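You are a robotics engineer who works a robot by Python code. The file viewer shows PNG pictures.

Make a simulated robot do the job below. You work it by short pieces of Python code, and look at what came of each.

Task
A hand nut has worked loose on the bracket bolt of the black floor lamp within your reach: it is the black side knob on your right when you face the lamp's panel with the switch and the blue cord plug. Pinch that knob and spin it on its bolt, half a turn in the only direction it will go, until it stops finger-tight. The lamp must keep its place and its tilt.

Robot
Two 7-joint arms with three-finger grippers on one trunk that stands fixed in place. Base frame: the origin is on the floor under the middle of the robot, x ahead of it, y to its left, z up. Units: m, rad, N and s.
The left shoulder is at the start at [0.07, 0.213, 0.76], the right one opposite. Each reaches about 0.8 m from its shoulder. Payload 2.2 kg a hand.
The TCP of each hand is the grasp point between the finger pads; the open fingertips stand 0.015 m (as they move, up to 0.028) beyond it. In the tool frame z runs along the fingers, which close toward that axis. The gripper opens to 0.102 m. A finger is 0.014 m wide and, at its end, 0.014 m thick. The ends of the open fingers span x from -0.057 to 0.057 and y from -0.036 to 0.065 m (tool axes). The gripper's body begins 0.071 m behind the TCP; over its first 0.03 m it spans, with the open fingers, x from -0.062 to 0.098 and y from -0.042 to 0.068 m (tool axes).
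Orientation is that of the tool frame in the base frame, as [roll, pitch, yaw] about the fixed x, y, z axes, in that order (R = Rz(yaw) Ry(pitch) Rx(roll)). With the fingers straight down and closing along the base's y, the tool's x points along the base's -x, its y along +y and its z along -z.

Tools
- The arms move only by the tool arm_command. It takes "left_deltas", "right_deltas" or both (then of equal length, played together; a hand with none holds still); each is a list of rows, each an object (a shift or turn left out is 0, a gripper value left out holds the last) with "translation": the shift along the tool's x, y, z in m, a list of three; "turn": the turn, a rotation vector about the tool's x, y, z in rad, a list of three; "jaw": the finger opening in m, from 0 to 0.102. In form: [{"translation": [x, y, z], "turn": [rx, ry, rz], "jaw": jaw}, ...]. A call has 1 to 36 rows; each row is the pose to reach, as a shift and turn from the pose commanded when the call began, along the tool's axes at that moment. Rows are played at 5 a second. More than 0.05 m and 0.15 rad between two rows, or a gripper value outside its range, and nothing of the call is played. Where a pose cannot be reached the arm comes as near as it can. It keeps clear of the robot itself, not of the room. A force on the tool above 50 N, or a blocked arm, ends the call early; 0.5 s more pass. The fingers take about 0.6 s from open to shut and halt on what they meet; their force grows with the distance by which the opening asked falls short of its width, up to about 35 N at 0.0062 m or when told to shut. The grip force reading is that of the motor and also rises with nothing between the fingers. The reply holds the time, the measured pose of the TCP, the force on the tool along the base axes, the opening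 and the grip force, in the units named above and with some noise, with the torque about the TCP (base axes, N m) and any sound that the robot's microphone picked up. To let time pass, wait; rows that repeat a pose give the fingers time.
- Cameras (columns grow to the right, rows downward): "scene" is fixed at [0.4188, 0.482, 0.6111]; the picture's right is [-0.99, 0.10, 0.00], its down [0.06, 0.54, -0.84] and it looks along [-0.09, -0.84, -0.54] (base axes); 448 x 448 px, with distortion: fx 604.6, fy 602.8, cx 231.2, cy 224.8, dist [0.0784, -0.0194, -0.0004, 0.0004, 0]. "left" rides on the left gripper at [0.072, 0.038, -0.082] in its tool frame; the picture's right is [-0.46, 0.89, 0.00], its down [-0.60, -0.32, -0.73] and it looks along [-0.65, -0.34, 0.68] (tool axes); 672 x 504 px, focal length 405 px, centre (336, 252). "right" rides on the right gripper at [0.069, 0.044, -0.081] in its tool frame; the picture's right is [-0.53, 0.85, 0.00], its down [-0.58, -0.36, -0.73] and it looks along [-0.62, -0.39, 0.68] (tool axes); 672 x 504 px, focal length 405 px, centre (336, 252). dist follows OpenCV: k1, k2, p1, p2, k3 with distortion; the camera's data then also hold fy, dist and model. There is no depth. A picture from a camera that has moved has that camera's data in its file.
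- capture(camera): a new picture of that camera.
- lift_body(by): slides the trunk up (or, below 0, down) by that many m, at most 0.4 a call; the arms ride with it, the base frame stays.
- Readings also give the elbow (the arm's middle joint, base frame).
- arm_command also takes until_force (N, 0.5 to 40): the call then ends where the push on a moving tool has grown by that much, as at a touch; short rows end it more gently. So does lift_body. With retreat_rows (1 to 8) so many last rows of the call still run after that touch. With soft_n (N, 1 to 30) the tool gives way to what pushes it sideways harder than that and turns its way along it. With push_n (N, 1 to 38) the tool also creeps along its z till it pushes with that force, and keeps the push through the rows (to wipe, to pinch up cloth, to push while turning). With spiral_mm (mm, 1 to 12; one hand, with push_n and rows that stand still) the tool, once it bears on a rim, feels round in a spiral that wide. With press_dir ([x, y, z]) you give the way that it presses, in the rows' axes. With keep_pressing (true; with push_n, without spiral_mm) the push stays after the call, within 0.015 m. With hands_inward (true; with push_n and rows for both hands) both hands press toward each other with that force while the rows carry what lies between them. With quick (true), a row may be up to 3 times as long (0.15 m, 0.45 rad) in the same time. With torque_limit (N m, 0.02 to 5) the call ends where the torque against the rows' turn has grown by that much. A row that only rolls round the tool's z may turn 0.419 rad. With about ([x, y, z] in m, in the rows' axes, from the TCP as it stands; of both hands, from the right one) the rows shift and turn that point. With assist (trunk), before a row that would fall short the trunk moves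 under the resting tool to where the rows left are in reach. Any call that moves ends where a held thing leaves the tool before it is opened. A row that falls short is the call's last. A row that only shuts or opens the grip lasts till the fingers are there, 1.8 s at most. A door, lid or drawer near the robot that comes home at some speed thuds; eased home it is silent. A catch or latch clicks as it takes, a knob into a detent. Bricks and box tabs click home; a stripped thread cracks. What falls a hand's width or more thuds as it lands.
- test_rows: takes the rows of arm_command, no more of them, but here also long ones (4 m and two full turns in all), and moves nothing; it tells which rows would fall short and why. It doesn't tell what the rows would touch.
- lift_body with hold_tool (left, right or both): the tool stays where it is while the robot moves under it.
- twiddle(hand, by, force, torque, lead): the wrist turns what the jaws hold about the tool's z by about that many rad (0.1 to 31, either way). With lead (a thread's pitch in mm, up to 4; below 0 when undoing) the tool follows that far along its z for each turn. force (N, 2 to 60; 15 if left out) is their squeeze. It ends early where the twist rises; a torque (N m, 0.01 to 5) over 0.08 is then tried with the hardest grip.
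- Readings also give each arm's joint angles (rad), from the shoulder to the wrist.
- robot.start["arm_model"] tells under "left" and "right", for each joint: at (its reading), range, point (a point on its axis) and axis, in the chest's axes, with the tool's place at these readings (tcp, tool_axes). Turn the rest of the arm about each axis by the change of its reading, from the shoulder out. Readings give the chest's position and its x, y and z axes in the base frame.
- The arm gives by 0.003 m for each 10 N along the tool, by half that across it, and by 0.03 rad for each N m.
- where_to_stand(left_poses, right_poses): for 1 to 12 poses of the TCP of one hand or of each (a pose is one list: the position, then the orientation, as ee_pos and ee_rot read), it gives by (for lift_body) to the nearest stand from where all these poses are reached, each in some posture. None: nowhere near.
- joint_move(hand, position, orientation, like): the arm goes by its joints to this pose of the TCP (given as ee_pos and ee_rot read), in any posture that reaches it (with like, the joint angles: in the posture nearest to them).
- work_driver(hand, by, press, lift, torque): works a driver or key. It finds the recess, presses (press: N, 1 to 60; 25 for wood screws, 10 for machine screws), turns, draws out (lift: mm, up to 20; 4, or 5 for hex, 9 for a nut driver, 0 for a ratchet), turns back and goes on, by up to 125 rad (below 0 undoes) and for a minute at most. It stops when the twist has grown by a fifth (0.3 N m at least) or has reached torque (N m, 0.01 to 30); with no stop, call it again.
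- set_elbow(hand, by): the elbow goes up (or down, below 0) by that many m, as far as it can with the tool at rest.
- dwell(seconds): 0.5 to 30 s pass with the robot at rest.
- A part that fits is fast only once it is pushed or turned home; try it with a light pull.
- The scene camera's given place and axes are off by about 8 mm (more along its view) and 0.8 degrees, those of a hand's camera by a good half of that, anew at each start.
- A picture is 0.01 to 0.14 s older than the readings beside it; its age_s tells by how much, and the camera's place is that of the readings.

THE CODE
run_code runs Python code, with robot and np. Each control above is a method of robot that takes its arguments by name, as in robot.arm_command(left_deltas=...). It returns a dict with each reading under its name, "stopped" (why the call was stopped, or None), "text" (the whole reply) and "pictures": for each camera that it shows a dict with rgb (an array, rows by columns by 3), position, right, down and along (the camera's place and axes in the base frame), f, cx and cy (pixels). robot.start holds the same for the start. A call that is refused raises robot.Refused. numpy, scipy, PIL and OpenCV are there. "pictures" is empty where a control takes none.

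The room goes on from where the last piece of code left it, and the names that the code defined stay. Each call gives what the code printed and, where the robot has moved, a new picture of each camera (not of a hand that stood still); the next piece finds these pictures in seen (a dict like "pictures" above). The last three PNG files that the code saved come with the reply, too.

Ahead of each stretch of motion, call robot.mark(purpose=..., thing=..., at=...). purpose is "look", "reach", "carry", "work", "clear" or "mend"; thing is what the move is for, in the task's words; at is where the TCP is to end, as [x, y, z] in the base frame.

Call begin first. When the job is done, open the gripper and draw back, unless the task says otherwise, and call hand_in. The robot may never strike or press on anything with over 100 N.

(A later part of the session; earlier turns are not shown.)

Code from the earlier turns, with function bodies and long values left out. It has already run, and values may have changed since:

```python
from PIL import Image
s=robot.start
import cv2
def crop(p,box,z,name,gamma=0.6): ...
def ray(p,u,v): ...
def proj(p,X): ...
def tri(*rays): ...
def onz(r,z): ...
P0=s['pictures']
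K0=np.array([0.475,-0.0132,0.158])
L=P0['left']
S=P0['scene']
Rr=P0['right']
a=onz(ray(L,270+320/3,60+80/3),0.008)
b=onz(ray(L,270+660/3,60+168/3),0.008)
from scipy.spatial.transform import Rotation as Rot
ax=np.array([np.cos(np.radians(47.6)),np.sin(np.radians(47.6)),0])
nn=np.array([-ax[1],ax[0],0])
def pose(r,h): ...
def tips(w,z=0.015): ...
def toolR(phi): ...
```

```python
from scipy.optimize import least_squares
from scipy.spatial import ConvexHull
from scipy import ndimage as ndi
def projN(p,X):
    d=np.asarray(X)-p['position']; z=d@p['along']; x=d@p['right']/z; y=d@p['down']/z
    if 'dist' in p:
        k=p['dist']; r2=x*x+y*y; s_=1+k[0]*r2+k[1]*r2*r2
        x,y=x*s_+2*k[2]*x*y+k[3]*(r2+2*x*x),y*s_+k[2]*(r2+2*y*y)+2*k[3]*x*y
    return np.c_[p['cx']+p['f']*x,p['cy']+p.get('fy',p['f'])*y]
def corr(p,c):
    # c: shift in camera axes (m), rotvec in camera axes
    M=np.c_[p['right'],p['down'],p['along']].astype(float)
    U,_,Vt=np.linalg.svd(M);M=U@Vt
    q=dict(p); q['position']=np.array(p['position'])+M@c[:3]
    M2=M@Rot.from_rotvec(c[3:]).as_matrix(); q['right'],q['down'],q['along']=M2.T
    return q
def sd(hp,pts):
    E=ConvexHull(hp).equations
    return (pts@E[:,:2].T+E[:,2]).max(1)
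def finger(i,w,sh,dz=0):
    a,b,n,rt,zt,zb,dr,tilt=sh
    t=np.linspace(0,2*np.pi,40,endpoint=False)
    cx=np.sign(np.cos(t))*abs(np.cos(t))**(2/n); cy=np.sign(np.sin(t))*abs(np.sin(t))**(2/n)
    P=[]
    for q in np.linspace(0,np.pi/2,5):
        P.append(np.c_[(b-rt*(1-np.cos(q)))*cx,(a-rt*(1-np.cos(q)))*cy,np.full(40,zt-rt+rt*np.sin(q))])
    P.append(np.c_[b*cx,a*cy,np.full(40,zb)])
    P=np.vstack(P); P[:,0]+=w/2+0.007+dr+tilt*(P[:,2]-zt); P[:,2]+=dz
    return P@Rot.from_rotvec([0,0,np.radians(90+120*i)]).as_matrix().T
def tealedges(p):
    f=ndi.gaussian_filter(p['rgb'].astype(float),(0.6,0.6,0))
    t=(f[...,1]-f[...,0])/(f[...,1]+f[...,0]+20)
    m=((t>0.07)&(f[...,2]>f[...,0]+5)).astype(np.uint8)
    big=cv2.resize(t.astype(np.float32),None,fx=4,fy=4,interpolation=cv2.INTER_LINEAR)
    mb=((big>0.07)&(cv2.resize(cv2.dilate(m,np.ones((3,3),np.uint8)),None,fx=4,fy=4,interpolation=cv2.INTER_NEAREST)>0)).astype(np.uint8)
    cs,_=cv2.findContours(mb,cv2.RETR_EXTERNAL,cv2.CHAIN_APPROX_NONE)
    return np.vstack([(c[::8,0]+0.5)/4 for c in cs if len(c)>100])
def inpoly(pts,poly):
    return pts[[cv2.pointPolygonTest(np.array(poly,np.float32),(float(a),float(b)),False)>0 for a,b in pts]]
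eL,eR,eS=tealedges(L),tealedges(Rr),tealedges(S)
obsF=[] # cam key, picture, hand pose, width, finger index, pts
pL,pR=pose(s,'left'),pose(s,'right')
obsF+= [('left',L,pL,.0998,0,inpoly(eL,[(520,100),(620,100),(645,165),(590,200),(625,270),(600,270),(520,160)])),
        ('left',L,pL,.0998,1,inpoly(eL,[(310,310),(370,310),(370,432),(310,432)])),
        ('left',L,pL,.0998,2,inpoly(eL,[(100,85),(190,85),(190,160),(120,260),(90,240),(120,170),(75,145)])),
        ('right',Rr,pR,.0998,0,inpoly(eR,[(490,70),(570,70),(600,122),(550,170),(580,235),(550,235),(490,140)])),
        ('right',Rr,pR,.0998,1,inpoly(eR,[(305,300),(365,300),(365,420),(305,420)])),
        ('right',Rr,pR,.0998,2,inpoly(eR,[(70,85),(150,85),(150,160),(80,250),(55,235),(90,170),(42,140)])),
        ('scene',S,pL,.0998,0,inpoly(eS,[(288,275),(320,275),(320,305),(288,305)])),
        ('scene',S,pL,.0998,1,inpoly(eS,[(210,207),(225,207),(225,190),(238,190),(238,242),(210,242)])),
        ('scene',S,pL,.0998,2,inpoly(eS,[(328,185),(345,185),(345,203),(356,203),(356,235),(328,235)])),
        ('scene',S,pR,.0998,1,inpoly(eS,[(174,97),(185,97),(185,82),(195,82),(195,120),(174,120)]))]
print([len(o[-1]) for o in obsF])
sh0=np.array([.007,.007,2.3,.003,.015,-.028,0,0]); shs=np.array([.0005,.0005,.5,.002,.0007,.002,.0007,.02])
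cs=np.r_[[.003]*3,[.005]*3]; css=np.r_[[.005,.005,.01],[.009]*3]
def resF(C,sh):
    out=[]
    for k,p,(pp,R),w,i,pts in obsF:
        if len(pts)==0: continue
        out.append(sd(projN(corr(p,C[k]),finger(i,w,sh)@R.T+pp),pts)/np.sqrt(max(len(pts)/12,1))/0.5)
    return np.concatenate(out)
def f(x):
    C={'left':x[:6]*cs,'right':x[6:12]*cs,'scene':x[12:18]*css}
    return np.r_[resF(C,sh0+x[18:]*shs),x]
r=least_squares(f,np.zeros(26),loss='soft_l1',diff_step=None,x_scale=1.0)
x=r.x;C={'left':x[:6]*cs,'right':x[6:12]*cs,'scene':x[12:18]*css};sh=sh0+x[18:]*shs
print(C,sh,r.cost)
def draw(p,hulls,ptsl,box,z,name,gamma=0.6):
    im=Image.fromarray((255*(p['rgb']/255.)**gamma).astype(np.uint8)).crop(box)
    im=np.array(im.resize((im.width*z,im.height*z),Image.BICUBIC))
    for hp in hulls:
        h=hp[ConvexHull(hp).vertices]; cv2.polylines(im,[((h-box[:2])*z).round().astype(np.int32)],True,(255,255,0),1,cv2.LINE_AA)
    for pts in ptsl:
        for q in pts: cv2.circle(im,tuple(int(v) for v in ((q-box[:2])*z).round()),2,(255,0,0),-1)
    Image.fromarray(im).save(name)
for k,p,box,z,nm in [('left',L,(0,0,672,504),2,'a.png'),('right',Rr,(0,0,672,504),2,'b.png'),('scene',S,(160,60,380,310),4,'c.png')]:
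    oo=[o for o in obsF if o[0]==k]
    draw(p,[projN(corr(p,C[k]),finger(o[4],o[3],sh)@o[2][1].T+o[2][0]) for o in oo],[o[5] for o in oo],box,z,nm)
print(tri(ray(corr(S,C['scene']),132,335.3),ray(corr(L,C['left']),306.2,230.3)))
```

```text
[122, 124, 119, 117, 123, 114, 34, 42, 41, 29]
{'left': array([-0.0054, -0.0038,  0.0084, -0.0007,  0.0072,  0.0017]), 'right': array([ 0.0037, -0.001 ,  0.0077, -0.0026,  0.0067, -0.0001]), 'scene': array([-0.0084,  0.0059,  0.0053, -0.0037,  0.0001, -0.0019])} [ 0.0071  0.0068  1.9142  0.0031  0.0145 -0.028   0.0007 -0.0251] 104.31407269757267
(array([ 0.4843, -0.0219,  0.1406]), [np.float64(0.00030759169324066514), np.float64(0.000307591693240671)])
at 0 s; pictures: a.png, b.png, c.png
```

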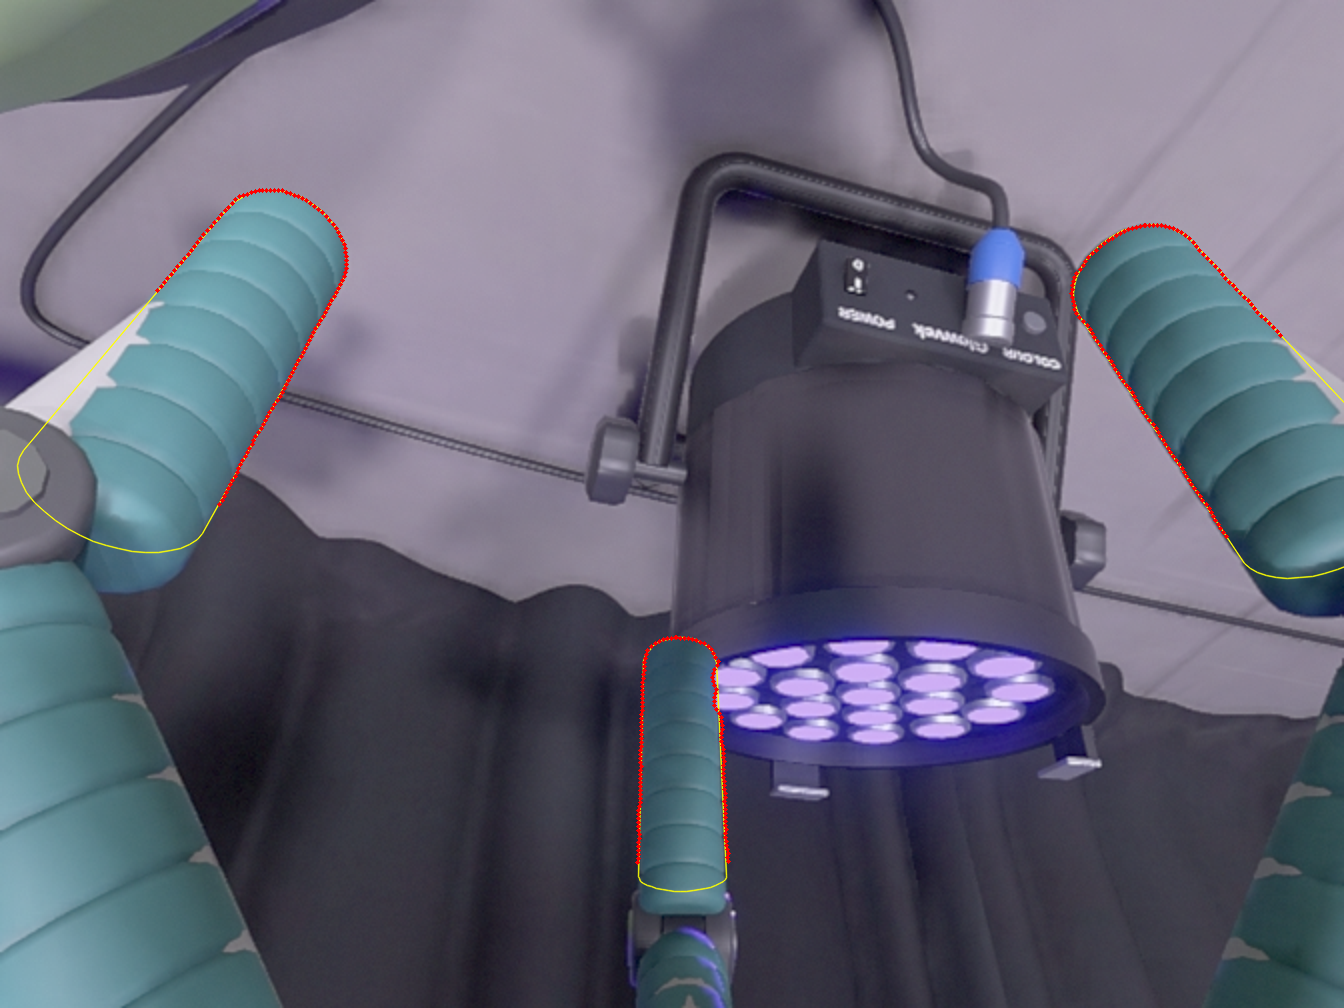

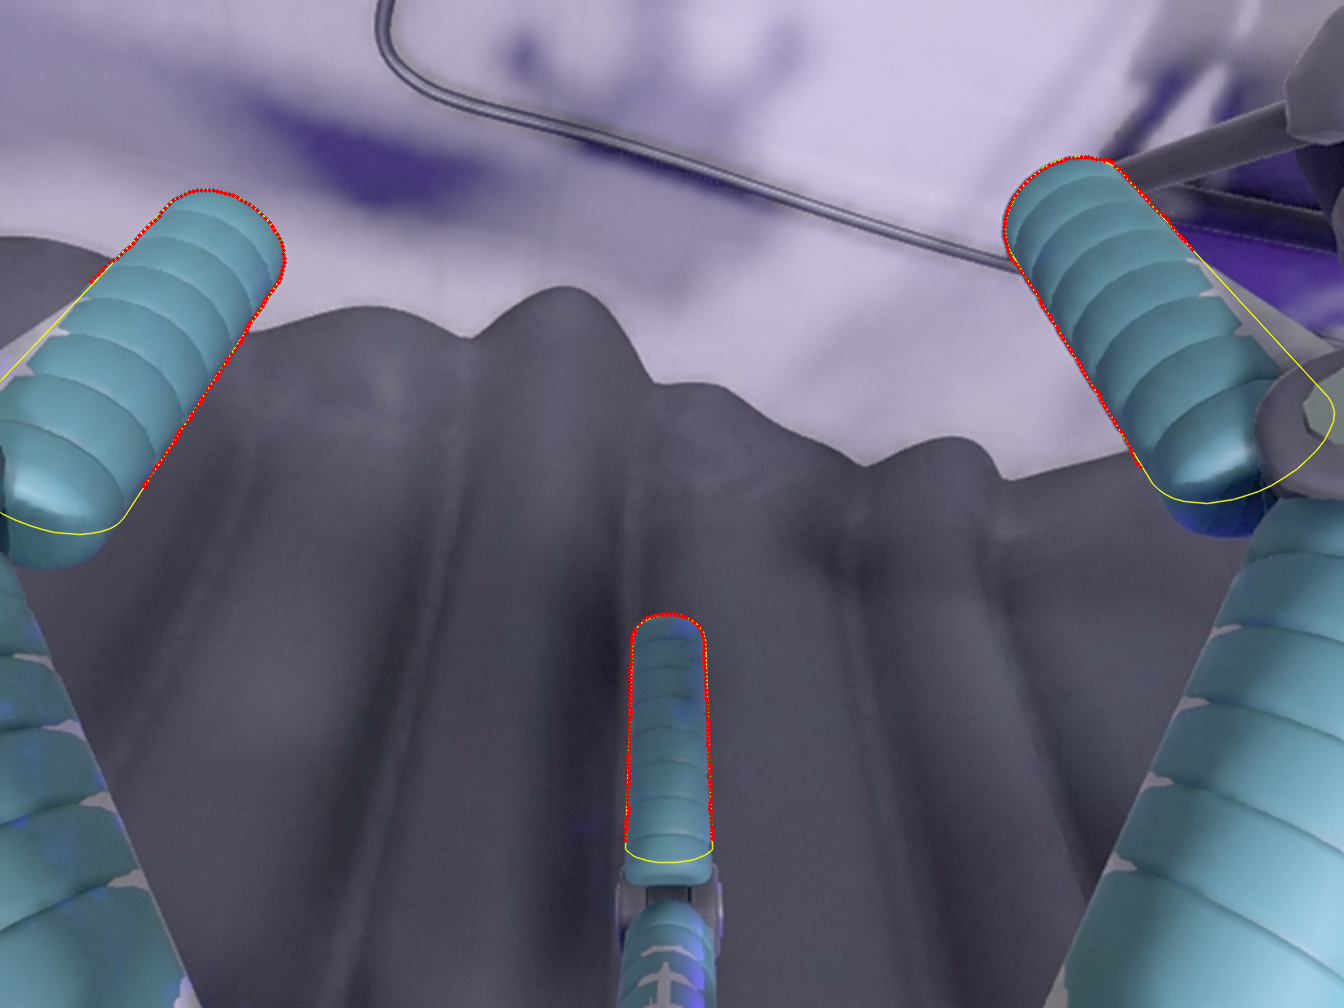

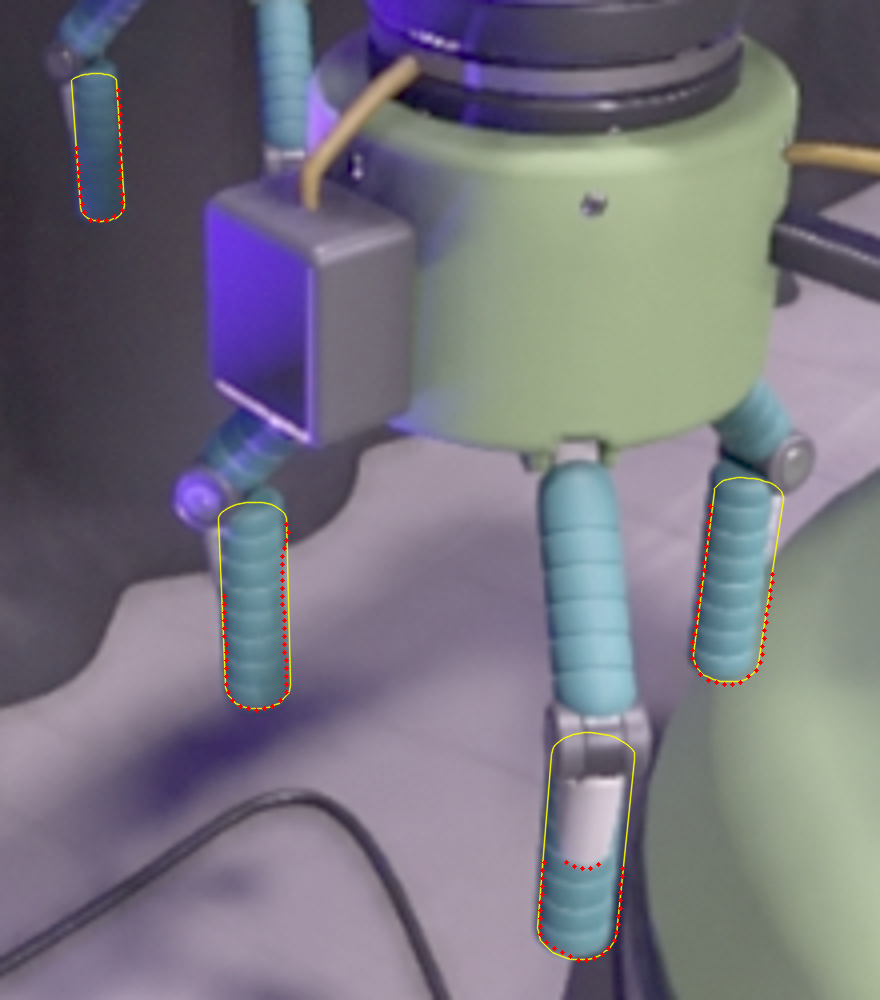

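```python
def knobframe(k):
    a=np.array([np.cos(k[3])*np.cos(k[4]),np.sin(k[3])*np.cos(k[4]),np.sin(k[4])])
    y=np.cross(a,[0,0,1.]);y/=np.linalg.norm(y);x=np.cross(y,a)
    return np.c_[x,y,a]
def knob(k,dphi=0):
    # k: x,y,z,yaw,pitch,phase(corner from up, about axis),Rc,T,chamfer out ax,out rad,in ax,in rad
    t=k[5]+dphi+np.arange(6)*np.pi/3; Rc,T=k[6],k[7]
    P=[np.c_[r_*np.cos(t),r_*np.sin(t),np.full(6,z)] for r_,z in [(Rc-k[9],-T/2),(Rc,-T/2+k[8]),(Rc,T/2-k[10]),(Rc-k[11],T/2)]]
    return np.vstack(P)@knobframe(k).T+k[:3]
def cp(box,z,l): return np.array(l,float)/z+box
obsK=[('left',L,cp((285,195),12,[(210,155),(160,205),(110,380),(90,560),(120,665),(250,692),(325,675),(345,600),(412,330),(415,240),(385,195),(335,168)])),
('scene',S,cp((105,305),14,[(310,163),(195,245),(160,310),(140,370),(400,200),(485,252),(530,320),(600,455),(615,510),(540,610),(455,680),(405,700)])),
('right',Rr,cp((470,0),5,[(1008,15),(960,60),(875,175),(862,215),(868,325),(910,352),(965,362),(1008,355)]))]
k0=np.array([.4843,-.0219,.1406,np.radians(47.6),0,0,.019,.018,.003,.002,.002,.002]); ks=np.array([.02,.02,.02,.02,.005,1,.003,.004,.0015,.0015,.0015,.0015])
def unpack(x): return {'left':x[:6]*cs,'right':x[6:12]*cs,'scene':x[12:18]*css},sh0+x[18:26]*shs,k0+x[26:38]*ks
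def f2(x):
    C,sh,k=unpack(x)
    return np.r_[resF(C,sh),np.concatenate([sd(projN(corr(p,C[c]),knob(k)),pts)/0.6 for c,p,pts in obsK]),x]
best=None
for ph in [-.4,-.1,.2,.5]:
    x0=np.r_[x[:26],np.zeros(12)];x0[31]=ph
    r=least_squares(f2,x0,loss='soft_l1',max_nfev=40)
    print(ph,r.cost,unpack(r.x)[2])
    if best is None or r.cost<best.cost: best=r
X=best.x;C,sh,kk=unpack(X);print(C,sh,kk,np.degrees(kk[3:6]))
for (c,p,pts),box,z,nm in zip(obsK,[(285,195,355,265),(105,305,165,365),(600,0,672,90)],[10,12,8],['a.png','b.png','c.png']):
    draw(p,[projN(corr(p,C[c]),knob(kk))],[pts],box,z,nm)
Lc=corr(L,C['left'])
K2=onz(ray(Lc,541,275),kk[2]); d=K2-kk[:3]; print(K2,np.linalg.norm(d),np.degrees(np.arctan2(d[1],d[0])))
a=onz(ray(Lc,270+320/3,60+80/3),0.008); b=onz(ray(Lc,270+660/3,60+168/3),0.008); print(a,b,np.degrees(np.arctan2(*(b-a)[1::-1])))
```

```text
-0.4 114.7807762664371 [ 0.4888 -0.026   0.1344  0.8149 -0.0001 -0.5104  0.0215  0.0181  0.0025
  0.0034  0.0028  0.0018]
-0.1 116.24985242753218 [ 0.489  -0.0256  0.1348  0.806  -0.0001 -0.5256  0.0217  0.0174  0.0031
  0.0011  0.0036  0.0017]
0.2 116.22704423900471 [ 0.489  -0.0256  0.1347  0.8071 -0.0002  0.5248  0.0217  0.0175  0.003
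  0.0011  0.0034  0.0017]
0.5 128.5318634604712 [ 0.4896 -0.0265  0.134   0.837   0.0007  0.8431  0.0207  0.0191  0.0019
  0.0031  0.0032  0.0024]
{'left': array([-0.0055, -0.0037,  0.007 , -0.0007,  0.007 ,  0.0016]), 'right': array([ 0.0038, -0.0007,  0.0062, -0.0009,  0.0065, -0.0004]), 'scene': array([-0.0078,  0.003 , -0.001 , -0.0088, -0.0025,  0.0039])} [ 0.0072  0.0069  1.9089  0.0032  0.0146 -0.028   0.0015 -0.0247] [ 0.4888 -0.026   0.1344  0.8149 -0.0001 -0.5104  0.0215  0.0181  0.0025
  0.0034  0.0028  0.0018] [ 46.691   -0.0046 -29.2426]
[0.6632 0.1625 0.1344] 0.2568244476775017 47.211136735271225
[0.4511 0.0732 0.008 ] [0.537  0.1684 0.008 ] 47.93565537349449
at 0 s; pictures: a.png, b.png, c.png
```

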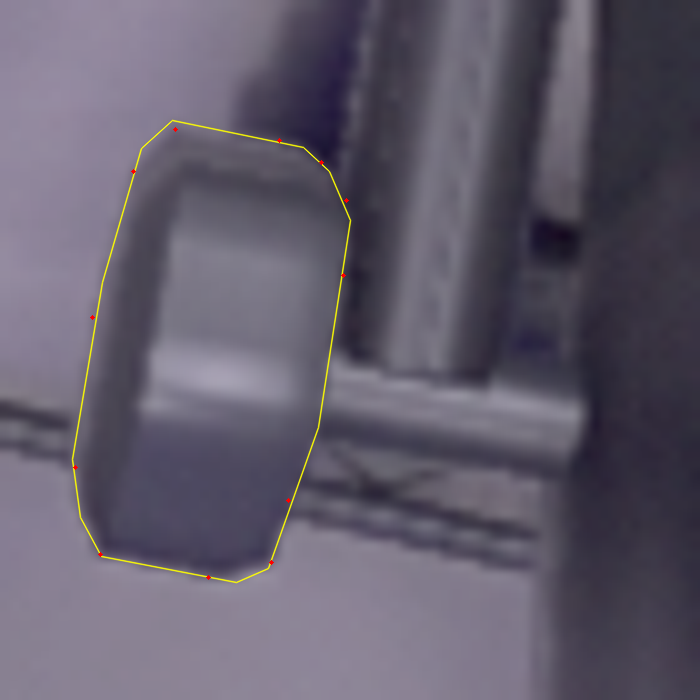

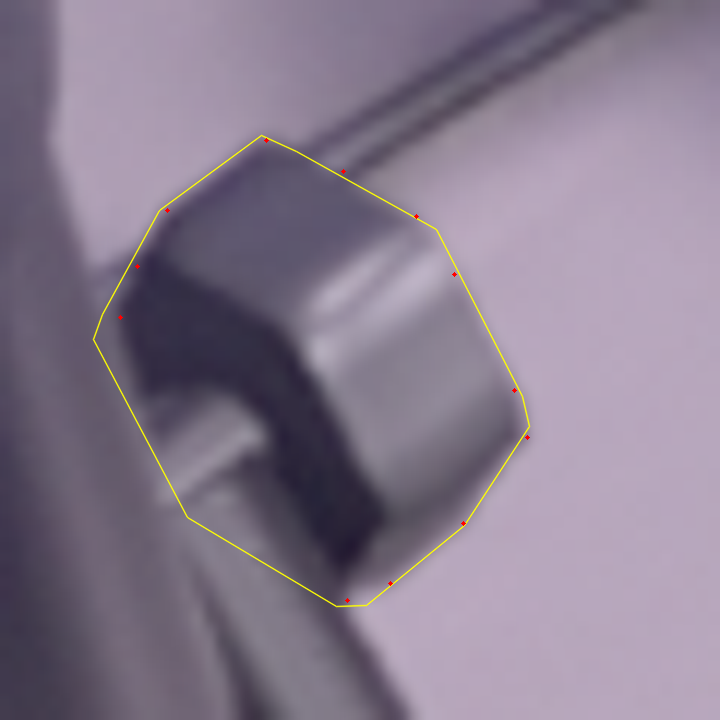

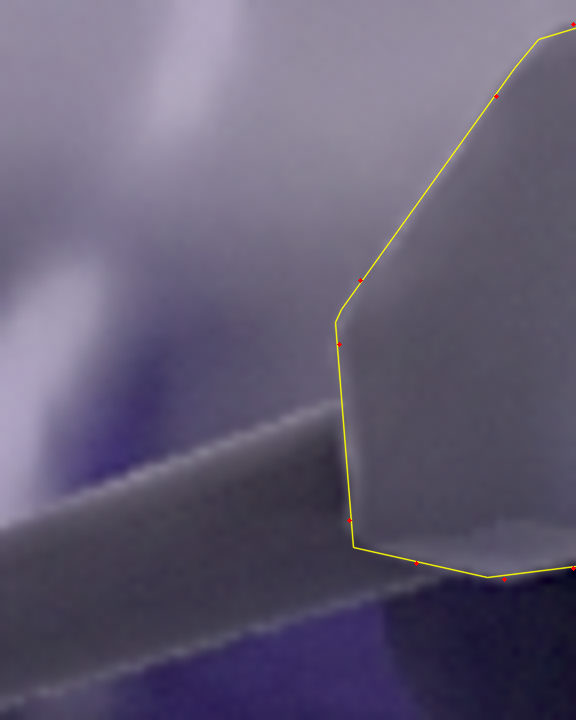

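```python
Sc=corr(S,C['scene'])
for uv in [(384,177),(360,192),(335,230),(323,262),(321,290),(314,290),(305,320),(298,345),(300,400)]:
    o,d=ray(Sc,*uv); t=-(o[:2]@d[:2])/(d[:2]@d[:2]); Xp=o+t*d; print('scene',uv,Xp,'r %.3f'%np.linalg.norm(Xp[:2]))
for uv in [(0,55),(60,49),(120,32),(185,0),(100,20),(50,43)]:
    o,d=ray(Lc,*uv); t=-(o[:2]@d[:2])/(d[:2]@d[:2]); Xp=o+t*d; print('left',uv,Xp,'r %.3f'%np.linalg.norm(Xp[:2]), onz((o,d),0.03))
K=kk[:3].copy(); yaw=np.radians(47.4); ax=np.array([np.cos(yaw),np.sin(yaw),0]); nn=np.array([-ax[1],ax[0],0])
def row(p0,R0,p,R,jaw=None):
    d={'translation':[float(v) for v in R0.T@(p-p0)],'turn':[float(v) for v in Rot.from_matrix(R0.T@R).as_rotvec()]}
    if jaw is not None: d['jaw']=float(jaw)
    return d
for dz in [0.12,0.16,0.2]:
    print('left up',dz,robot.test_rows(left_deltas=[row(*pL,pL[0]+[0,0,dz],pL[1])])['text'])
for ph in [-150,-90,-30]:
    R=toolR(np.radians(ph))
    print(ph,'turn',np.degrees(Rot.from_matrix(pR[1].T@R).magnitude()))
    for dz in [0.14,0.17,0.2]:
        up=np.array([0,0,dz])
        print('  ',dz,robot.test_rows(right_deltas=[row(*pR,K-0.09*ax+up,R),row(*pR,K-0.01*ax+up,R)])['text'])
```

```text
scene (384, 177) [ 0.2022 -0.0805  0.2896] r 0.218
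scene (360, 192) [ 0.2268 -0.0804  0.2724] r 0.241
scene (335, 230) [ 0.251  -0.0785  0.2249] r 0.263
scene (323, 262) [ 0.2618 -0.077   0.1811] r 0.273
scene (321, 290) [ 0.2609 -0.0772  0.1384] r 0.272
scene (314, 290) [ 0.27   -0.0757  0.1404] r 0.280
scene (305, 320) [ 0.2786 -0.074   0.0943] r 0.288
scene (298, 345) [ 0.2856 -0.0725  0.0536] r 0.295
scene (300, 400) [ 0.2767 -0.0744 -0.0527] r 0.287
left (0, 55) [ 0.2626 -0.0068  0.2657] r 0.263 [ 0.2572 -0.2135  0.03  ]
left (60, 49) [0.2708 0.0124 0.2646] r 0.271 [ 0.2787 -0.1612  0.03  ]
left (120, 32) [0.2765 0.0342 0.2636] r 0.279 [ 0.2934 -0.1026  0.03  ]
left (185, 0) [0.2788 0.0625 0.2696] r 0.286 [ 0.3008 -0.0355  0.03  ]
left (100, 20) [0.2718 0.0154 0.2372] r 0.272 [ 0.2789 -0.11    0.03  ]
left (50, 43) [0.268  0.0052 0.2567] r 0.268 [ 0.2713 -0.1644  0.03  ]
left up 0.12 every row is in reach
left up 0.16 every row is in reach
left up 0.2 every row is in reach
-150 turn 91.32694717971997
   0.14 right hand would fall short: row 1 (row 1: the arm would meet the robot's body; short by 0.016 m and 0.175 rad; another posture of the arm reaches the last pose; with assist the robot looks for a place from which the rows are in reach)
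   0.17 every row is in reach
   0.2 every row is in reach
-90 turn 97.62370244887056
   0.14 every row is in reach
   0.17 every row is in reach
   0.2 every row is in reach
-30 turn 127.56975940322754
   0.14 every row is in reach
   0.17 every row is in reach
   0.2 every row is in reach
at 0 s; pictures: scene
```

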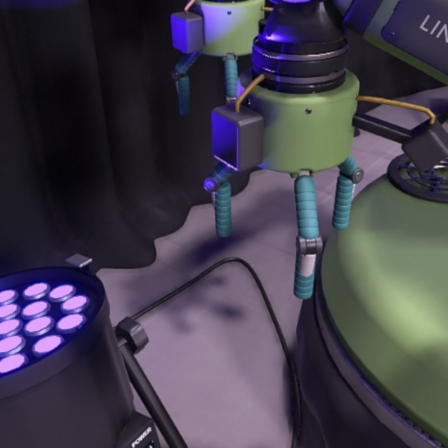

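```python
am=s['arm_model']
def fk(h,q,chest):
    m=am[h]; R=np.eye(3); t=np.zeros(3); pts=[]
    for a,p,q0,qi in zip(m['axis'],m['point'],m['at'],q):
        a=np.array(a)/np.linalg.norm(a);p=np.array(p)
        pts.append(R@p+t+chest)
        Rj=Rot.from_rotvec(a*(qi-q0)).as_matrix(); t=R@(p-Rj@p)+t; R=R@Rj
    return R@np.array(m['tcp'])+t+chest,R@np.array(m['tool_axes']).T,np.array(pts)
def ik(h,p,R,q0,chest):
    q=np.array(q0,float); lo,hi=np.array(am[h]['range']).T
    def g(z):
        pp,RR,_=fk(h,z,chest); return np.r_[(pp-p)*100,Rot.from_matrix(R.T@RR).as_rotvec()*20,(z-q)*0.1]
    return least_squares(g,np.clip(q,lo+1e-4,hi-1e-4),bounds=(lo,hi)).x
for ph in [-150,-90]:
    R=toolR(np.radians(ph))
    for dz in [0.17,0.2]:
        up=np.array([0,0,dz]); ch=np.array([0,0,.76-dz])
        q=np.array(am['right']['at']); rv=Rot.from_matrix(pR[1].T@R).as_rotvec()
        for u in np.linspace(0,1,12)[1:]:
            q=ik('right',(pR[0]-up)*(1-u)+u*(K-0.09*ax),pR[1]@Rot.from_rotvec(rv*u).as_matrix(),q,ch)
        q1=q; q=ik('right',K-0.01*ax,R,q,ch)
        print(ph,dz,q1.round(2),q.round(2),'elbow',fk('right',q,ch)[2][3])
        rows=[row(*pR,K-0.09*ax+up,R)]+[row(*pR,K-0.01*ax+up,toolR(np.radians(ph)+t)) for t in [0,.6,1.2,1.8,2.4,3.0,3.3,3.6]]
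        print('   ',robot.test_rows(right_deltas=rows)['text'])
```

```text
-150 0.17 [ 0.18  0.62 -1.11  1.25  0.46  0.73  0.62] [ 0.33  0.43 -1.14  1.07  0.45  0.67  0.65] elbow [ 0.1726 -0.3146  0.3235]
    every row is in reach
-150 0.2 [ 0.15  0.69 -1.06  1.42  0.49  0.63  0.6 ] [ 0.3   0.5  -1.1   1.26  0.47  0.55  0.62] elbow [ 0.1641 -0.3357  0.2993]
    every row is in reach
-90 0.17 [-0.16  0.07  0.03  1.25  2.02 -0.97 -0.59] [ 0.02 -0.03 -0.03  1.07  1.97 -0.89 -0.64] elbow [ 0.1046 -0.2021  0.2892]
    every row is in reach
-90 0.2 [-0.22  0.09  0.01  1.42  1.97 -0.9  -0.47] [-0.04 -0.01 -0.07  1.26  1.91 -0.82 -0.49] elbow [ 0.0868 -0.2086  0.2575]
    every row is in reach
at 0 s; pictures: scene
```

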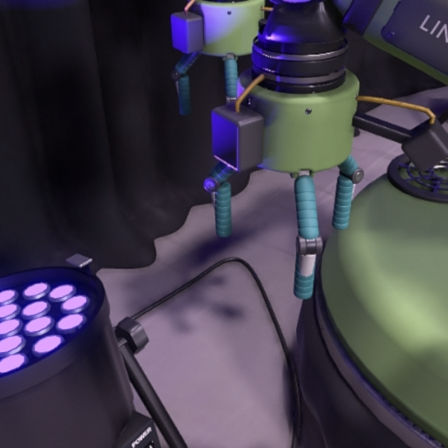

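```python
def ikq3(h,p,R,q0,chest,j,val,lim=False):
    def g(z):
        pp,RR,_=fk(h,z,chest); return np.r_[(pp-p)*100,Rot.from_matrix(R.T@RR).as_rotvec()*20,(z[j]-val)*10]
    return least_squares(g,np.array(q0,float)).x
R=toolR(np.radians(-90))
for dz in [0.17,0.2,0.23]:
    ch=np.array([0,0,.76-dz]);print(dz)
    for v in [-0.3,-0.5,-0.7,-0.9,-1.1,-1.3,-1.5,-1.8,-2.1]:
        q=ikq3('right',K-0.015*ax,R,[0.3,0.5,-1.1,1.26,0.47,0.55,1.6],ch,2,v)
        e=fk('right',q,ch)[2][3]
        print('  ',q.round(2),'flip',np.round([q[4]-np.sign(q[4])*np.pi,-q[5],q[6]-np.pi],2),'elbow',e.round(3),'r %.3f side %.3f'%(np.linalg.norm(e[:2]),(e-K)@nn))
```

```text
0.17
   [ 0.03  0.13 -0.3   1.08 -0.82  0.75  2.38] flip [ 2.32 -0.75 -0.76] elbow [ 0.107 -0.243  0.291] r 0.265 side 0.134
   [ 0.08  0.23 -0.5   1.08 -0.53  0.68  2.24] flip [ 2.62 -0.68 -0.9 ] elbow [ 0.118 -0.268  0.296] r 0.292 side 0.110
   [ 0.14  0.31 -0.7   1.08 -0.21  0.64  2.07] flip [ 2.93 -0.64 -1.07] elbow [ 0.132 -0.289  0.303] r 0.317 side 0.085
   [ 0.21  0.38 -0.9   1.08  0.1   0.63  1.89] flip [-3.04 -0.63 -1.25] elbow [ 0.148 -0.305  0.312] r 0.339 side 0.062
   [ 0.3   0.43 -1.1   1.08  0.39  0.66  1.73] flip [-2.75 -0.66 -1.41] elbow [ 0.166 -0.317  0.322] r 0.358 side 0.041
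   [ 0.39  0.47 -1.3   1.08  0.65  0.71  1.59] flip [-2.49 -0.71 -1.55] elbow [ 0.185 -0.324  0.332] r 0.373 side 0.022
   [ 0.49  0.48 -1.5   1.08  0.88  0.77  1.49] flip [-2.26 -0.77 -1.65] elbow [ 0.204 -0.327  0.343] r 0.386 side 0.006
   [ 0.64  0.47 -1.8   1.08  1.17  0.9   1.39] flip [-1.97 -0.9  -1.75] elbow [ 0.233 -0.325  0.36 ] r 0.400 side -0.014
   [ 0.78  0.42 -2.1   1.08  1.43  1.04  1.35] flip [-1.71 -1.04 -1.8 ] elbow [ 0.26  -0.314  0.377] r 0.407 side -0.026
0.2
   [-0.02  0.16 -0.3   1.27 -0.91  0.67  2.53] flip [ 2.23 -0.67 -0.61] elbow [ 0.091 -0.252  0.26 ] r 0.268 side 0.140
   [ 0.03  0.28 -0.5   1.27 -0.59  0.57  2.35] flip [ 2.55 -0.57 -0.79] elbow [ 0.104 -0.283  0.267] r 0.301 side 0.109
   [ 0.1   0.38 -0.7   1.27 -0.22  0.52  2.12] flip [ 2.92 -0.52 -1.02] elbow [ 0.121 -0.308  0.277] r 0.331 side 0.080
   [ 0.19  0.46 -0.9   1.27  0.15  0.52  1.87] flip [-2.99 -0.52 -1.27] elbow [ 0.141 -0.326  0.288] r 0.356 side 0.052
   [ 0.29  0.51 -1.1   1.27  0.48  0.55  1.66] flip [-2.66 -0.55 -1.48] elbow [ 0.162 -0.34   0.3  ] r 0.376 side 0.028
   [ 0.4   0.55 -1.3   1.27  0.75  0.62  1.5 ] flip [-2.39 -0.62 -1.64] elbow [ 0.183 -0.348  0.313] r 0.393 side 0.007
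   [ 0.52  0.57 -1.5   1.27  0.98  0.7   1.39] flip [-2.16 -0.7  -1.75] elbow [ 0.205 -0.351  0.326] r 0.407 side -0.011
   [ 0.69  0.56 -1.8   1.27  1.25  0.84  1.29] flip [-1.89 -0.84 -1.85] elbow [ 0.236 -0.349  0.346] r 0.421 side -0.033
   [ 0.85  0.5  -2.1   1.27  1.48  0.99  1.25] flip [-1.66 -0.99 -1.89] elbow [ 0.268 -0.336  0.366] r 0.430 side -0.047
0.23
   [-0.06  0.19 -0.3   1.43 -1.03  0.6   2.69] flip [ 2.12 -0.6  -0.45] elbow [ 0.08  -0.261  0.231] r 0.273 side 0.142
   [ 0.    0.32 -0.5   1.43 -0.67  0.48  2.48] flip [ 2.47 -0.48 -0.66] elbow [ 0.096 -0.296  0.24 ] r 0.311 side 0.107
   [ 0.08  0.44 -0.7   1.43 -0.24  0.42  2.18] flip [ 2.91 -0.42 -0.97] elbow [ 0.116 -0.324  0.252] r 0.344 side 0.073
   [ 0.19  0.52 -0.9   1.43  0.22  0.41  1.84] flip [-2.93 -0.41 -1.3 ] elbow [ 0.138 -0.345  0.266] r 0.371 side 0.043
   [ 0.3   0.58 -1.1   1.43  0.59  0.46  1.57] flip [-2.55 -0.46 -1.57] elbow [ 0.161 -0.359  0.28 ] r 0.393 side 0.017
   [ 0.42  0.62 -1.3   1.43  0.87  0.54  1.4 ] flip [-2.27 -0.54 -1.74] elbow [ 0.183 -0.367  0.295] r 0.410 side -0.006
   [ 0.54  0.64 -1.5   1.43  1.08  0.63  1.29] flip [-2.06 -0.63 -1.86] elbow [ 0.206 -0.371  0.31 ] r 0.424 side -0.025
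   [ 0.73  0.63 -1.8   1.43  1.33  0.78  1.2 ] flip [-1.81 -0.78 -1.95] elbow [ 0.239 -0.368  0.332] r 0.439 side -0.048
   [ 0.91  0.57 -2.1   1.43  1.54  0.96  1.16] flip [-1.6  -0.96 -1.98] elbow [ 0.273 -0.355  0.355] r 0.448 side -0.064
at 0 s; pictures: none, as the robot has not moved
```

```python
robot.mark(purpose="reach",thing="black side knob (hand nut) of the floor lamp",at=[0.361,-0.202,0.145])
r1=robot.lift_body(by=-0.18,hold_tool="left")
print(r1['text'])
```

```text
t: 0.7
left_ee_pos: [0.3392, 0.0873, 0.3357]
left_ee_rot: [3.142, -0.001, -3.141]
left_force: [0.6, -0.4, 0.0]
left_ft_torque: [0.0, 0.02, 0.04]
left_width: 0.0998
left_grasp_force: 0.0
left_joint angles: [-0.002, -0.033, -0.417, 1.991, -0.035, -2.004, 0.403]
left_elbow: [0.0964, 0.1911, 0.4584]
left hand out of reach, approached as far as the arm can: row 1
right_ee_pos: [0.3602, -0.2019, 0.324]
right_ee_rot: [-3.141, 0.0, -3.141]
right_force: [0.0, -0.7, -0.4]
right_ft_torque: [0.0, -0.02, 0.01]
right_width: 0.0998
right_grasp_force: 0.0
right_joint angles: [0.239, 0.675, -0.682, 1.986, 0.675, -1.696, 0.785]
right_elbow: [0.151, -0.3899, 0.5245]
trunk travel left (down, up): [-0.295, 0.645]
chest position: [0.0002, -0.0001, 0.76]
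chest axes: [[1.0, 0.0, 0.0], [0.0, 1.0, 0.0], [0.0, 0.0, 1.0]]
at 1 s; pictures: scene
```

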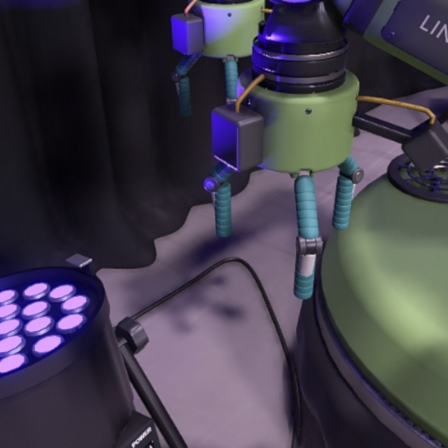

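```python
DZ=0.18; up=np.array([0,0,DZ]); ch=np.array([0,0,.76])
Rg=toolR(np.radians(-90)); pre=K-0.08*ax
qs=np.array(r1['right_joint angles'])
qf=ikq3('right',pre+up,Rg,[0.4,0.55,-1.3,1.27,-2.39,-0.62,-1.64],ch,2,-1.4); print(qf)
pRn=pose(r1,'right'); pLn=pose(r1,'left')
def ss(u): u=np.clip(u,0,1); return u*u*(3-2*u)
def ikmin(h,p,R,q,chest):
    q=np.array(q,float)
    for it in range(30):
        pp,RR,_=fk(h,q,chest); e=np.r_[p-pp,Rot.from_matrix(R@RR.T).as_rotvec()]
        if np.abs(e).max()<1e-5: break
        J=np.zeros((6,7))
        for j in range(7):
            dq=q.copy();dq[j]+=1e-5;p2,R2,_=fk(h,dq,chest);J[:,j]=np.r_[p2-pp,Rot.from_matrix(R2@RR.T).as_rotvec()]/1e-5
        d=J.T@np.linalg.solve(J@J.T+1e-5*np.eye(6),e); q+=d*min(1,0.2/np.abs(d).max())
    return q
N=20
q=qs.copy()
print('joint line')
for u in np.linspace(0,1,N+1)[1:]:
    p,R,pts=fk('right',qs+(qf-qs)*u,ch); q=ikmin('right',p,R,q,ch)
    print(p.round(3),R[:,2].round(2),'side %.3f'%((p-K)@nn),q.round(2))
print('straight')
q=qs.copy(); rv=Rot.from_matrix(pRn[1].T@Rg).as_rotvec()
for u in np.linspace(0,1,N+1)[1:]:
    p=pRn[0]*(1-u)+u*(pre+up);R=pRn[1]@Rot.from_rotvec(rv*u).as_matrix(); q=ikmin('right',p,R,q,ch)
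    print(p.round(3),R[:,2].round(2),q.round(2))
```

```text
[ 0.36    0.6692 -1.4     1.2926 -2.3403 -0.7718 -1.6666]
joint line
[ 0.382 -0.222  0.314] [ 0.1  -0.1  -0.99] side -0.054 [ 0.27  0.7  -0.76  1.95  0.55 -1.63  0.69]
[ 0.403 -0.24   0.308] [ 0.2  -0.19 -0.96] side -0.082 [ 0.31  0.72 -0.83  1.92  0.41 -1.58  0.6 ]
[ 0.423 -0.258  0.306] [ 0.3  -0.28 -0.91] side -0.109 [ 0.34  0.73 -0.91  1.88  0.28 -1.53  0.51]
[ 0.443 -0.274  0.308] [ 0.4  -0.36 -0.84] side -0.134 [ 0.38  0.74 -1.    1.85  0.15 -1.5   0.42]
[ 0.462 -0.286  0.314] [ 0.5  -0.42 -0.76] side -0.156 [ 0.42  0.75 -1.08  1.81  0.01 -1.47  0.32]
[ 0.479 -0.295  0.323] [ 0.59 -0.47 -0.66] side -0.175 [ 0.46  0.76 -1.17  1.78 -0.12 -1.45  0.23]
[ 0.495 -0.3    0.334] [ 0.68 -0.49 -0.55] side -0.190 [ 0.5   0.76 -1.25  1.74 -0.26 -1.44  0.12]
[ 0.509 -0.3    0.346] [ 0.76 -0.48 -0.43] side -0.200 [ 0.54  0.76 -1.34  1.71 -0.39 -1.43  0.01]
[ 0.521 -0.295  0.359] [ 0.83 -0.46 -0.32] side -0.206 [ 0.58  0.75 -1.43  1.67 -0.52 -1.42 -0.11]
[ 0.53  -0.285  0.371] [ 0.89 -0.4  -0.21] side -0.206 [ 0.62  0.75 -1.51  1.64 -0.64 -1.42 -0.23]
[ 0.536 -0.271  0.382] [ 0.94 -0.33 -0.1 ] side -0.201 [ 0.66  0.74 -1.6   1.6  -0.77 -1.42 -0.37]
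[ 0.539 -0.253  0.39 ] [ 0.97 -0.23 -0.01] side -0.191 [ 0.7   0.72 -1.69  1.57 -0.88 -1.41 -0.51]
[ 0.538 -0.232  0.395] [ 0.99 -0.12  0.07] side -0.176 [ 0.73  0.71 -1.77  1.54 -1.   -1.41 -0.66]
[ 0.534 -0.208  0.397] [0.99 0.01 0.12] side -0.156 [ 0.76  0.69 -1.85  1.5  -1.1  -1.4  -0.82]
[ 0.525 -0.184  0.394] [0.98 0.14 0.16] side -0.134 [ 0.78  0.67 -1.94  1.47 -1.21 -1.38 -0.98]
[ 0.513 -0.159  0.387] [0.95 0.28 0.17] side -0.108 [ 0.81  0.65 -2.02  1.43 -1.3  -1.36 -1.15]
[ 0.498 -0.136  0.375] [0.9  0.41 0.16] side -0.081 [ 0.83  0.62 -2.09  1.4  -1.39 -1.33 -1.33]
[ 0.479 -0.115  0.358] [0.84 0.53 0.13] side -0.053 [ 0.84  0.6  -2.17  1.36 -1.48 -1.29 -1.51]
[ 0.458 -0.098  0.338] [0.76 0.64 0.07] side -0.026 [ 0.85  0.57 -2.24  1.33 -1.55 -1.25 -1.7 ]
[ 0.435 -0.085  0.314] [ 0.68  0.74 -0.  ] side 0.000 [ 0.86  0.55 -2.31  1.29 -1.62 -1.19 -1.89]
straight
[ 0.364 -0.196  0.324] [ 0.03  0.07 -1.  ] [ 0.2   0.68 -0.64  1.99  0.7  -1.62  0.79]
[ 0.368 -0.19   0.323] [ 0.06  0.15 -0.99] [ 0.17  0.69 -0.6   1.99  0.73 -1.54  0.78]
[ 0.371 -0.184  0.323] [ 0.1   0.22 -0.97] [ 0.13  0.7  -0.56  1.99  0.76 -1.46  0.78]
[ 0.375 -0.178  0.322] [ 0.13  0.29 -0.95] [ 0.09  0.7  -0.52  1.99  0.8  -1.38  0.77]
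[ 0.379 -0.173  0.322] [ 0.17  0.35 -0.92] [ 0.05  0.7  -0.48  1.98  0.83 -1.29  0.75]
[ 0.383 -0.167  0.321] [ 0.21  0.41 -0.89] [ 0.01  0.7  -0.45  1.97  0.87 -1.21  0.73]
[ 0.386 -0.161  0.321] [ 0.24  0.47 -0.85] [-0.03  0.69 -0.42  1.95  0.91 -1.12  0.7 ]
[ 0.39  -0.155  0.32 ] [ 0.28  0.53 -0.8 ] [-0.06  0.67 -0.39  1.93  0.96 -1.04  0.66]
[ 0.394 -0.149  0.32 ] [ 0.32  0.57 -0.75] [-0.09  0.66 -0.37  1.91  1.01 -0.96  0.61]
[ 0.397 -0.143  0.319] [ 0.36  0.62 -0.7 ] [-0.12  0.64 -0.35  1.88  1.08 -0.88  0.55]
[ 0.401 -0.138  0.319] [ 0.4   0.66 -0.64] [-0.14  0.62 -0.34  1.84  1.16 -0.8   0.48]
[ 0.405 -0.132  0.318] [ 0.43  0.69 -0.58] [-0.16  0.59 -0.33  1.8   1.26 -0.74  0.39]
[ 0.409 -0.126  0.318] [ 0.47  0.72 -0.51] [-0.17  0.56 -0.32  1.76  1.37 -0.68  0.27]
[ 0.412 -0.12   0.317] [ 0.51  0.74 -0.44] [-0.19  0.52 -0.3   1.71  1.5  -0.65  0.14]
[ 0.416 -0.114  0.317] [ 0.54  0.76 -0.37] [-0.2   0.46 -0.27  1.65  1.63 -0.65 -0.  ]
[ 0.42  -0.108  0.316] [ 0.57  0.76 -0.3 ] [-0.2   0.39 -0.23  1.59  1.75 -0.67 -0.15]
[ 0.423 -0.102  0.316] [ 0.6   0.77 -0.23] [-0.2   0.32 -0.19  1.53  1.85 -0.71 -0.27]
[ 0.427 -0.097  0.315] [ 0.63  0.76 -0.15] [-0.2   0.25 -0.15  1.46  1.94 -0.76 -0.39]
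[ 0.431 -0.091  0.315] [ 0.65  0.75 -0.07] [-0.18  0.18 -0.11  1.38  2.02 -0.82 -0.49]
[ 0.435 -0.085  0.314] [0.68 0.74 0.  ] [-0.16  0.12 -0.07  1.29  2.09 -0.88 -0.59]
at 1 s; pictures: none, as the robot has not moved
```

```python
def mkpath(N,dip,pw):
    out=[]
    for u in np.linspace(0,1,N+1)[1:]:
        qq=qs+(qf-qs)*u
        v=u**pw
        qq[4]=qs[4]+(qf[4]-qs[4])*v; qq[6]=qs[6]+(qf[6]-qs[6])*v
        qq[5]+=dip*np.sin(np.pi*u)
        out.append(fk('right',qq,ch)[:2])
    return out
for dip,pw in [(0.5,1.5),(0.6,1.7)]:
    path=mkpath(20,dip,pw); q=qs.copy(); pp,RR=pRn
    print(dip,pw)
    for p,R in path:
        q=ikmin('right',p,R,q,ch)
        print(p.round(3),R[:,2].round(2),'side %.3f along %.3f'%((p-K)@nn,(p-K)@ax),'step %.3f %.3f'%(np.linalg.norm(p-pp),Rot.from_matrix(RR.T@R).magnitude()),q.round(2)); pp,RR=p,R
    rows=[row(*pRn,p,R) for p,R in path]
    print(robot.test_rows(right_deltas=rows)['text'])
    for lim in [3.8,4.6,5.4]:
        rr=rows+[row(*pRn,K-0.02*ax+up,toolR(np.radians(-90)+t)) for t in np.linspace(0,lim,10)]
        print(lim,robot.test_rows(right_deltas=rr)['text'])
```

```text
0.5 1.5
[ 0.376 -0.192  0.313] [ 0.07  0.04 -1.  ] side -0.029 along -0.199 step 0.022 0.090 [ 0.23  0.66 -0.69  1.95  0.63 -1.58  0.74]
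[ 0.395 -0.186  0.303] [ 0.17  0.06 -0.98] side -0.040 along -0.182 step 0.022 0.113 [ 0.23  0.65 -0.72  1.92  0.56 -1.47  0.68]
[ 0.415 -0.184  0.295] [ 0.27  0.07 -0.96] side -0.053 along -0.166 step 0.022 0.136 [ 0.23  0.65 -0.75  1.88  0.48 -1.35  0.61]
[ 0.436 -0.183  0.29 ] [ 0.37  0.06 -0.93] side -0.067 along -0.152 step 0.021 0.159 [ 0.24  0.65 -0.79  1.85  0.39 -1.23  0.54]
[ 0.455 -0.183  0.287] [ 0.47  0.06 -0.88] side -0.081 along -0.139 step 0.019 0.181 [ 0.25  0.66 -0.83  1.81  0.29 -1.12  0.46]
[ 0.472 -0.184  0.286] [ 0.56  0.05 -0.83] side -0.095 along -0.128 step 0.017 0.203 [ 0.27  0.67 -0.88  1.78  0.18 -1.02  0.37]
[ 0.487 -0.185  0.287] [ 0.64  0.05 -0.77] side -0.106 along -0.119 step 0.015 0.224 [ 0.29  0.68 -0.94  1.74  0.05 -0.93  0.28]
[ 0.499 -0.185  0.289] [ 0.71  0.05 -0.7 ] side -0.115 along -0.110 step 0.012 0.245 [ 0.31  0.68 -1.    1.71 -0.09 -0.85  0.19]
[ 0.508 -0.184  0.291] [ 0.77  0.06 -0.63] side -0.121 along -0.104 step 0.010 0.264 [ 0.33  0.69 -1.06  1.67 -0.24 -0.8   0.1 ]
[ 0.515 -0.183  0.294] [ 0.82  0.07 -0.57] side -0.125 along -0.098 step 0.007 0.282 [ 0.36  0.7  -1.13  1.64 -0.4  -0.76 -0.01]
[ 0.519 -0.181  0.296] [ 0.86  0.1  -0.5 ] side -0.127 along -0.093 step 0.006 0.298 [ 0.39  0.7  -1.2   1.6  -0.56 -0.73 -0.12]
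[ 0.522 -0.177  0.299] [ 0.89  0.12 -0.44] side -0.127 along -0.089 step 0.005 0.314 [ 0.41  0.7  -1.27  1.57 -0.72 -0.73 -0.25]
[ 0.522 -0.173  0.302] [ 0.92  0.16 -0.37] side -0.124 along -0.086 step 0.005 0.328 [ 0.45  0.7  -1.35  1.54 -0.88 -0.74 -0.39]
[ 0.521 -0.167  0.306] [ 0.93  0.2  -0.3 ] side -0.119 along -0.082 step 0.007 0.341 [ 0.48  0.7  -1.42  1.5  -1.03 -0.76 -0.55]
[ 0.517 -0.159  0.31 ] [ 0.94  0.26 -0.24] side -0.111 along -0.079 step 0.010 0.352 [ 0.51  0.7  -1.5   1.47 -1.18 -0.79 -0.73]
[ 0.51  -0.149  0.314] [ 0.93  0.33 -0.17] side -0.099 along -0.076 step 0.013 0.363 [ 0.53  0.69 -1.57  1.43 -1.33 -0.83 -0.93]
[ 0.499 -0.136  0.318] [ 0.9   0.41 -0.11] side -0.082 along -0.074 step 0.017 0.372 [ 0.55  0.69 -1.64  1.4  -1.48 -0.86 -1.14]
[ 0.484 -0.12   0.32 ] [ 0.86  0.51 -0.05] side -0.060 along -0.073 step 0.022 0.379 [ 0.57  0.68 -1.7   1.36 -1.64 -0.9  -1.36]
[ 0.463 -0.102  0.319] [ 0.78  0.62 -0.02] side -0.032 along -0.074 step 0.028 0.386 [ 0.59  0.67 -1.76  1.33 -1.81 -0.92 -1.59]
[ 0.435 -0.085  0.314] [ 0.68  0.74 -0.  ] side 0.000 along -0.080 step 0.033 0.391 [ 0.61  0.66 -1.83  1.29 -1.98 -0.95 -1.82]
every row is in reach
3.8 every row is in reach
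4.6 every row is in reach
5.4 right hand would fall short: row 30 (row 30: joint 7 at its end (1 is at the shoulder); short by 0.0 m and 0.593 rad; another posture of the arm reaches the last pose; with assist the robot looks for a place from which the rows are in reach)
0.6 1.7
[ 0.376 -0.188  0.313] [ 0.07  0.06 -1.  ] side -0.026 along -0.196 step 0.024 0.099 [ 0.22  0.65 -0.68  1.95  0.64 -1.57  0.75]
[ 0.394 -0.177  0.303] [ 0.16  0.11 -0.98] side -0.032 along -0.175 step 0.023 0.109 [ 0.21  0.64 -0.7   1.92  0.59 -1.45  0.7 ]
[ 0.413 -0.169  0.296] [ 0.26  0.13 -0.96] side -0.041 along -0.156 step 0.022 0.123 [ 0.21  0.63 -0.71  1.88  0.53 -1.32  0.63]
[ 0.433 -0.164  0.291] [ 0.35  0.15 -0.92] side -0.052 along -0.140 step 0.020 0.142 [ 0.21  0.63 -0.74  1.85  0.46 -1.19  0.56]
[ 0.45  -0.161  0.287] [ 0.45  0.16 -0.88] side -0.063 along -0.125 step 0.018 0.162 [ 0.21  0.63 -0.78  1.81  0.38 -1.06  0.48]
[ 0.466 -0.159  0.286] [ 0.53  0.17 -0.83] side -0.074 along -0.114 step 0.016 0.185 [ 0.22  0.64 -0.82  1.78  0.28 -0.95  0.4 ]
[ 0.48  -0.159  0.285] [ 0.61  0.17 -0.78] side -0.083 along -0.104 step 0.013 0.208 [ 0.24  0.65 -0.87  1.74  0.17 -0.85  0.31]
[ 0.49  -0.159  0.285] [ 0.67  0.18 -0.72] side -0.091 along -0.097 step 0.011 0.231 [ 0.26  0.65 -0.92  1.71  0.05 -0.76  0.22]
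[ 0.498 -0.158  0.285] [ 0.72  0.18 -0.67] side -0.097 along -0.091 step 0.008 0.254 [ 0.27  0.66 -0.97  1.67 -0.09 -0.69  0.12]
[ 0.504 -0.159  0.284] [ 0.77  0.19 -0.61] side -0.101 along -0.087 step 0.006 0.277 [ 0.29  0.67 -1.03  1.64 -0.25 -0.63  0.02]
[ 0.508 -0.159  0.284] [ 0.81  0.2  -0.56] side -0.104 along -0.085 step 0.004 0.299 [ 0.31  0.67 -1.09  1.6  -0.42 -0.6  -0.09]
[ 0.51  -0.159  0.284] [ 0.84  0.21 -0.51] side -0.106 along -0.084 step 0.002 0.320 [ 0.33  0.68 -1.15  1.57 -0.6  -0.58 -0.21]
[ 0.511 -0.159  0.285] [ 0.86  0.22 -0.45] side -0.107 along -0.083 step 0.001 0.340 [ 0.36  0.68 -1.21  1.54 -0.78 -0.59 -0.34]
[ 0.511 -0.158  0.287] [ 0.89  0.24 -0.39] side -0.106 along -0.082 step 0.002 0.359 [ 0.39  0.69 -1.28  1.5  -0.96 -0.61 -0.49]
[ 0.51  -0.155  0.291] [ 0.91  0.28 -0.32] side -0.103 along -0.081 step 0.005 0.376 [ 0.42  0.69 -1.36  1.47 -1.14 -0.65 -0.67]
[ 0.506 -0.149  0.297] [ 0.91  0.33 -0.25] side -0.096 along -0.079 step 0.009 0.392 [ 0.45  0.69 -1.43  1.43 -1.31 -0.7  -0.86]
[ 0.498 -0.138  0.304] [ 0.9   0.4  -0.17] side -0.083 along -0.076 step 0.015 0.407 [ 0.47  0.69 -1.5   1.4  -1.49 -0.75 -1.07]
[ 0.485 -0.123  0.311] [ 0.86  0.5  -0.1 ] side -0.063 along -0.074 step 0.021 0.420 [ 0.49  0.68 -1.57  1.36 -1.68 -0.8  -1.3 ]
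[ 0.464 -0.105  0.315] [ 0.79  0.61 -0.04] side -0.035 along -0.075 step 0.028 0.431 [ 0.51  0.68 -1.64  1.33 -1.87 -0.85 -1.54]
[ 0.435 -0.085  0.314] [ 0.68  0.74 -0.  ] side 0.000 along -0.080 step 0.036 0.440 [ 0.53  0.67 -1.7   1.29 -2.08 -0.89 -1.78]
every row is in reach
3.8 every row is in reach
4.6 every row is in reach
5.4 right hand would fall short: row 30 (row 30: joint 7 at its end (1 is at the shoulder); short by 0.0 m and 0.593 rad; another posture of the arm reaches the last pose; with assist the robot looks for a place from which the rows are in reach)
at 1 s; pictures: scene
```

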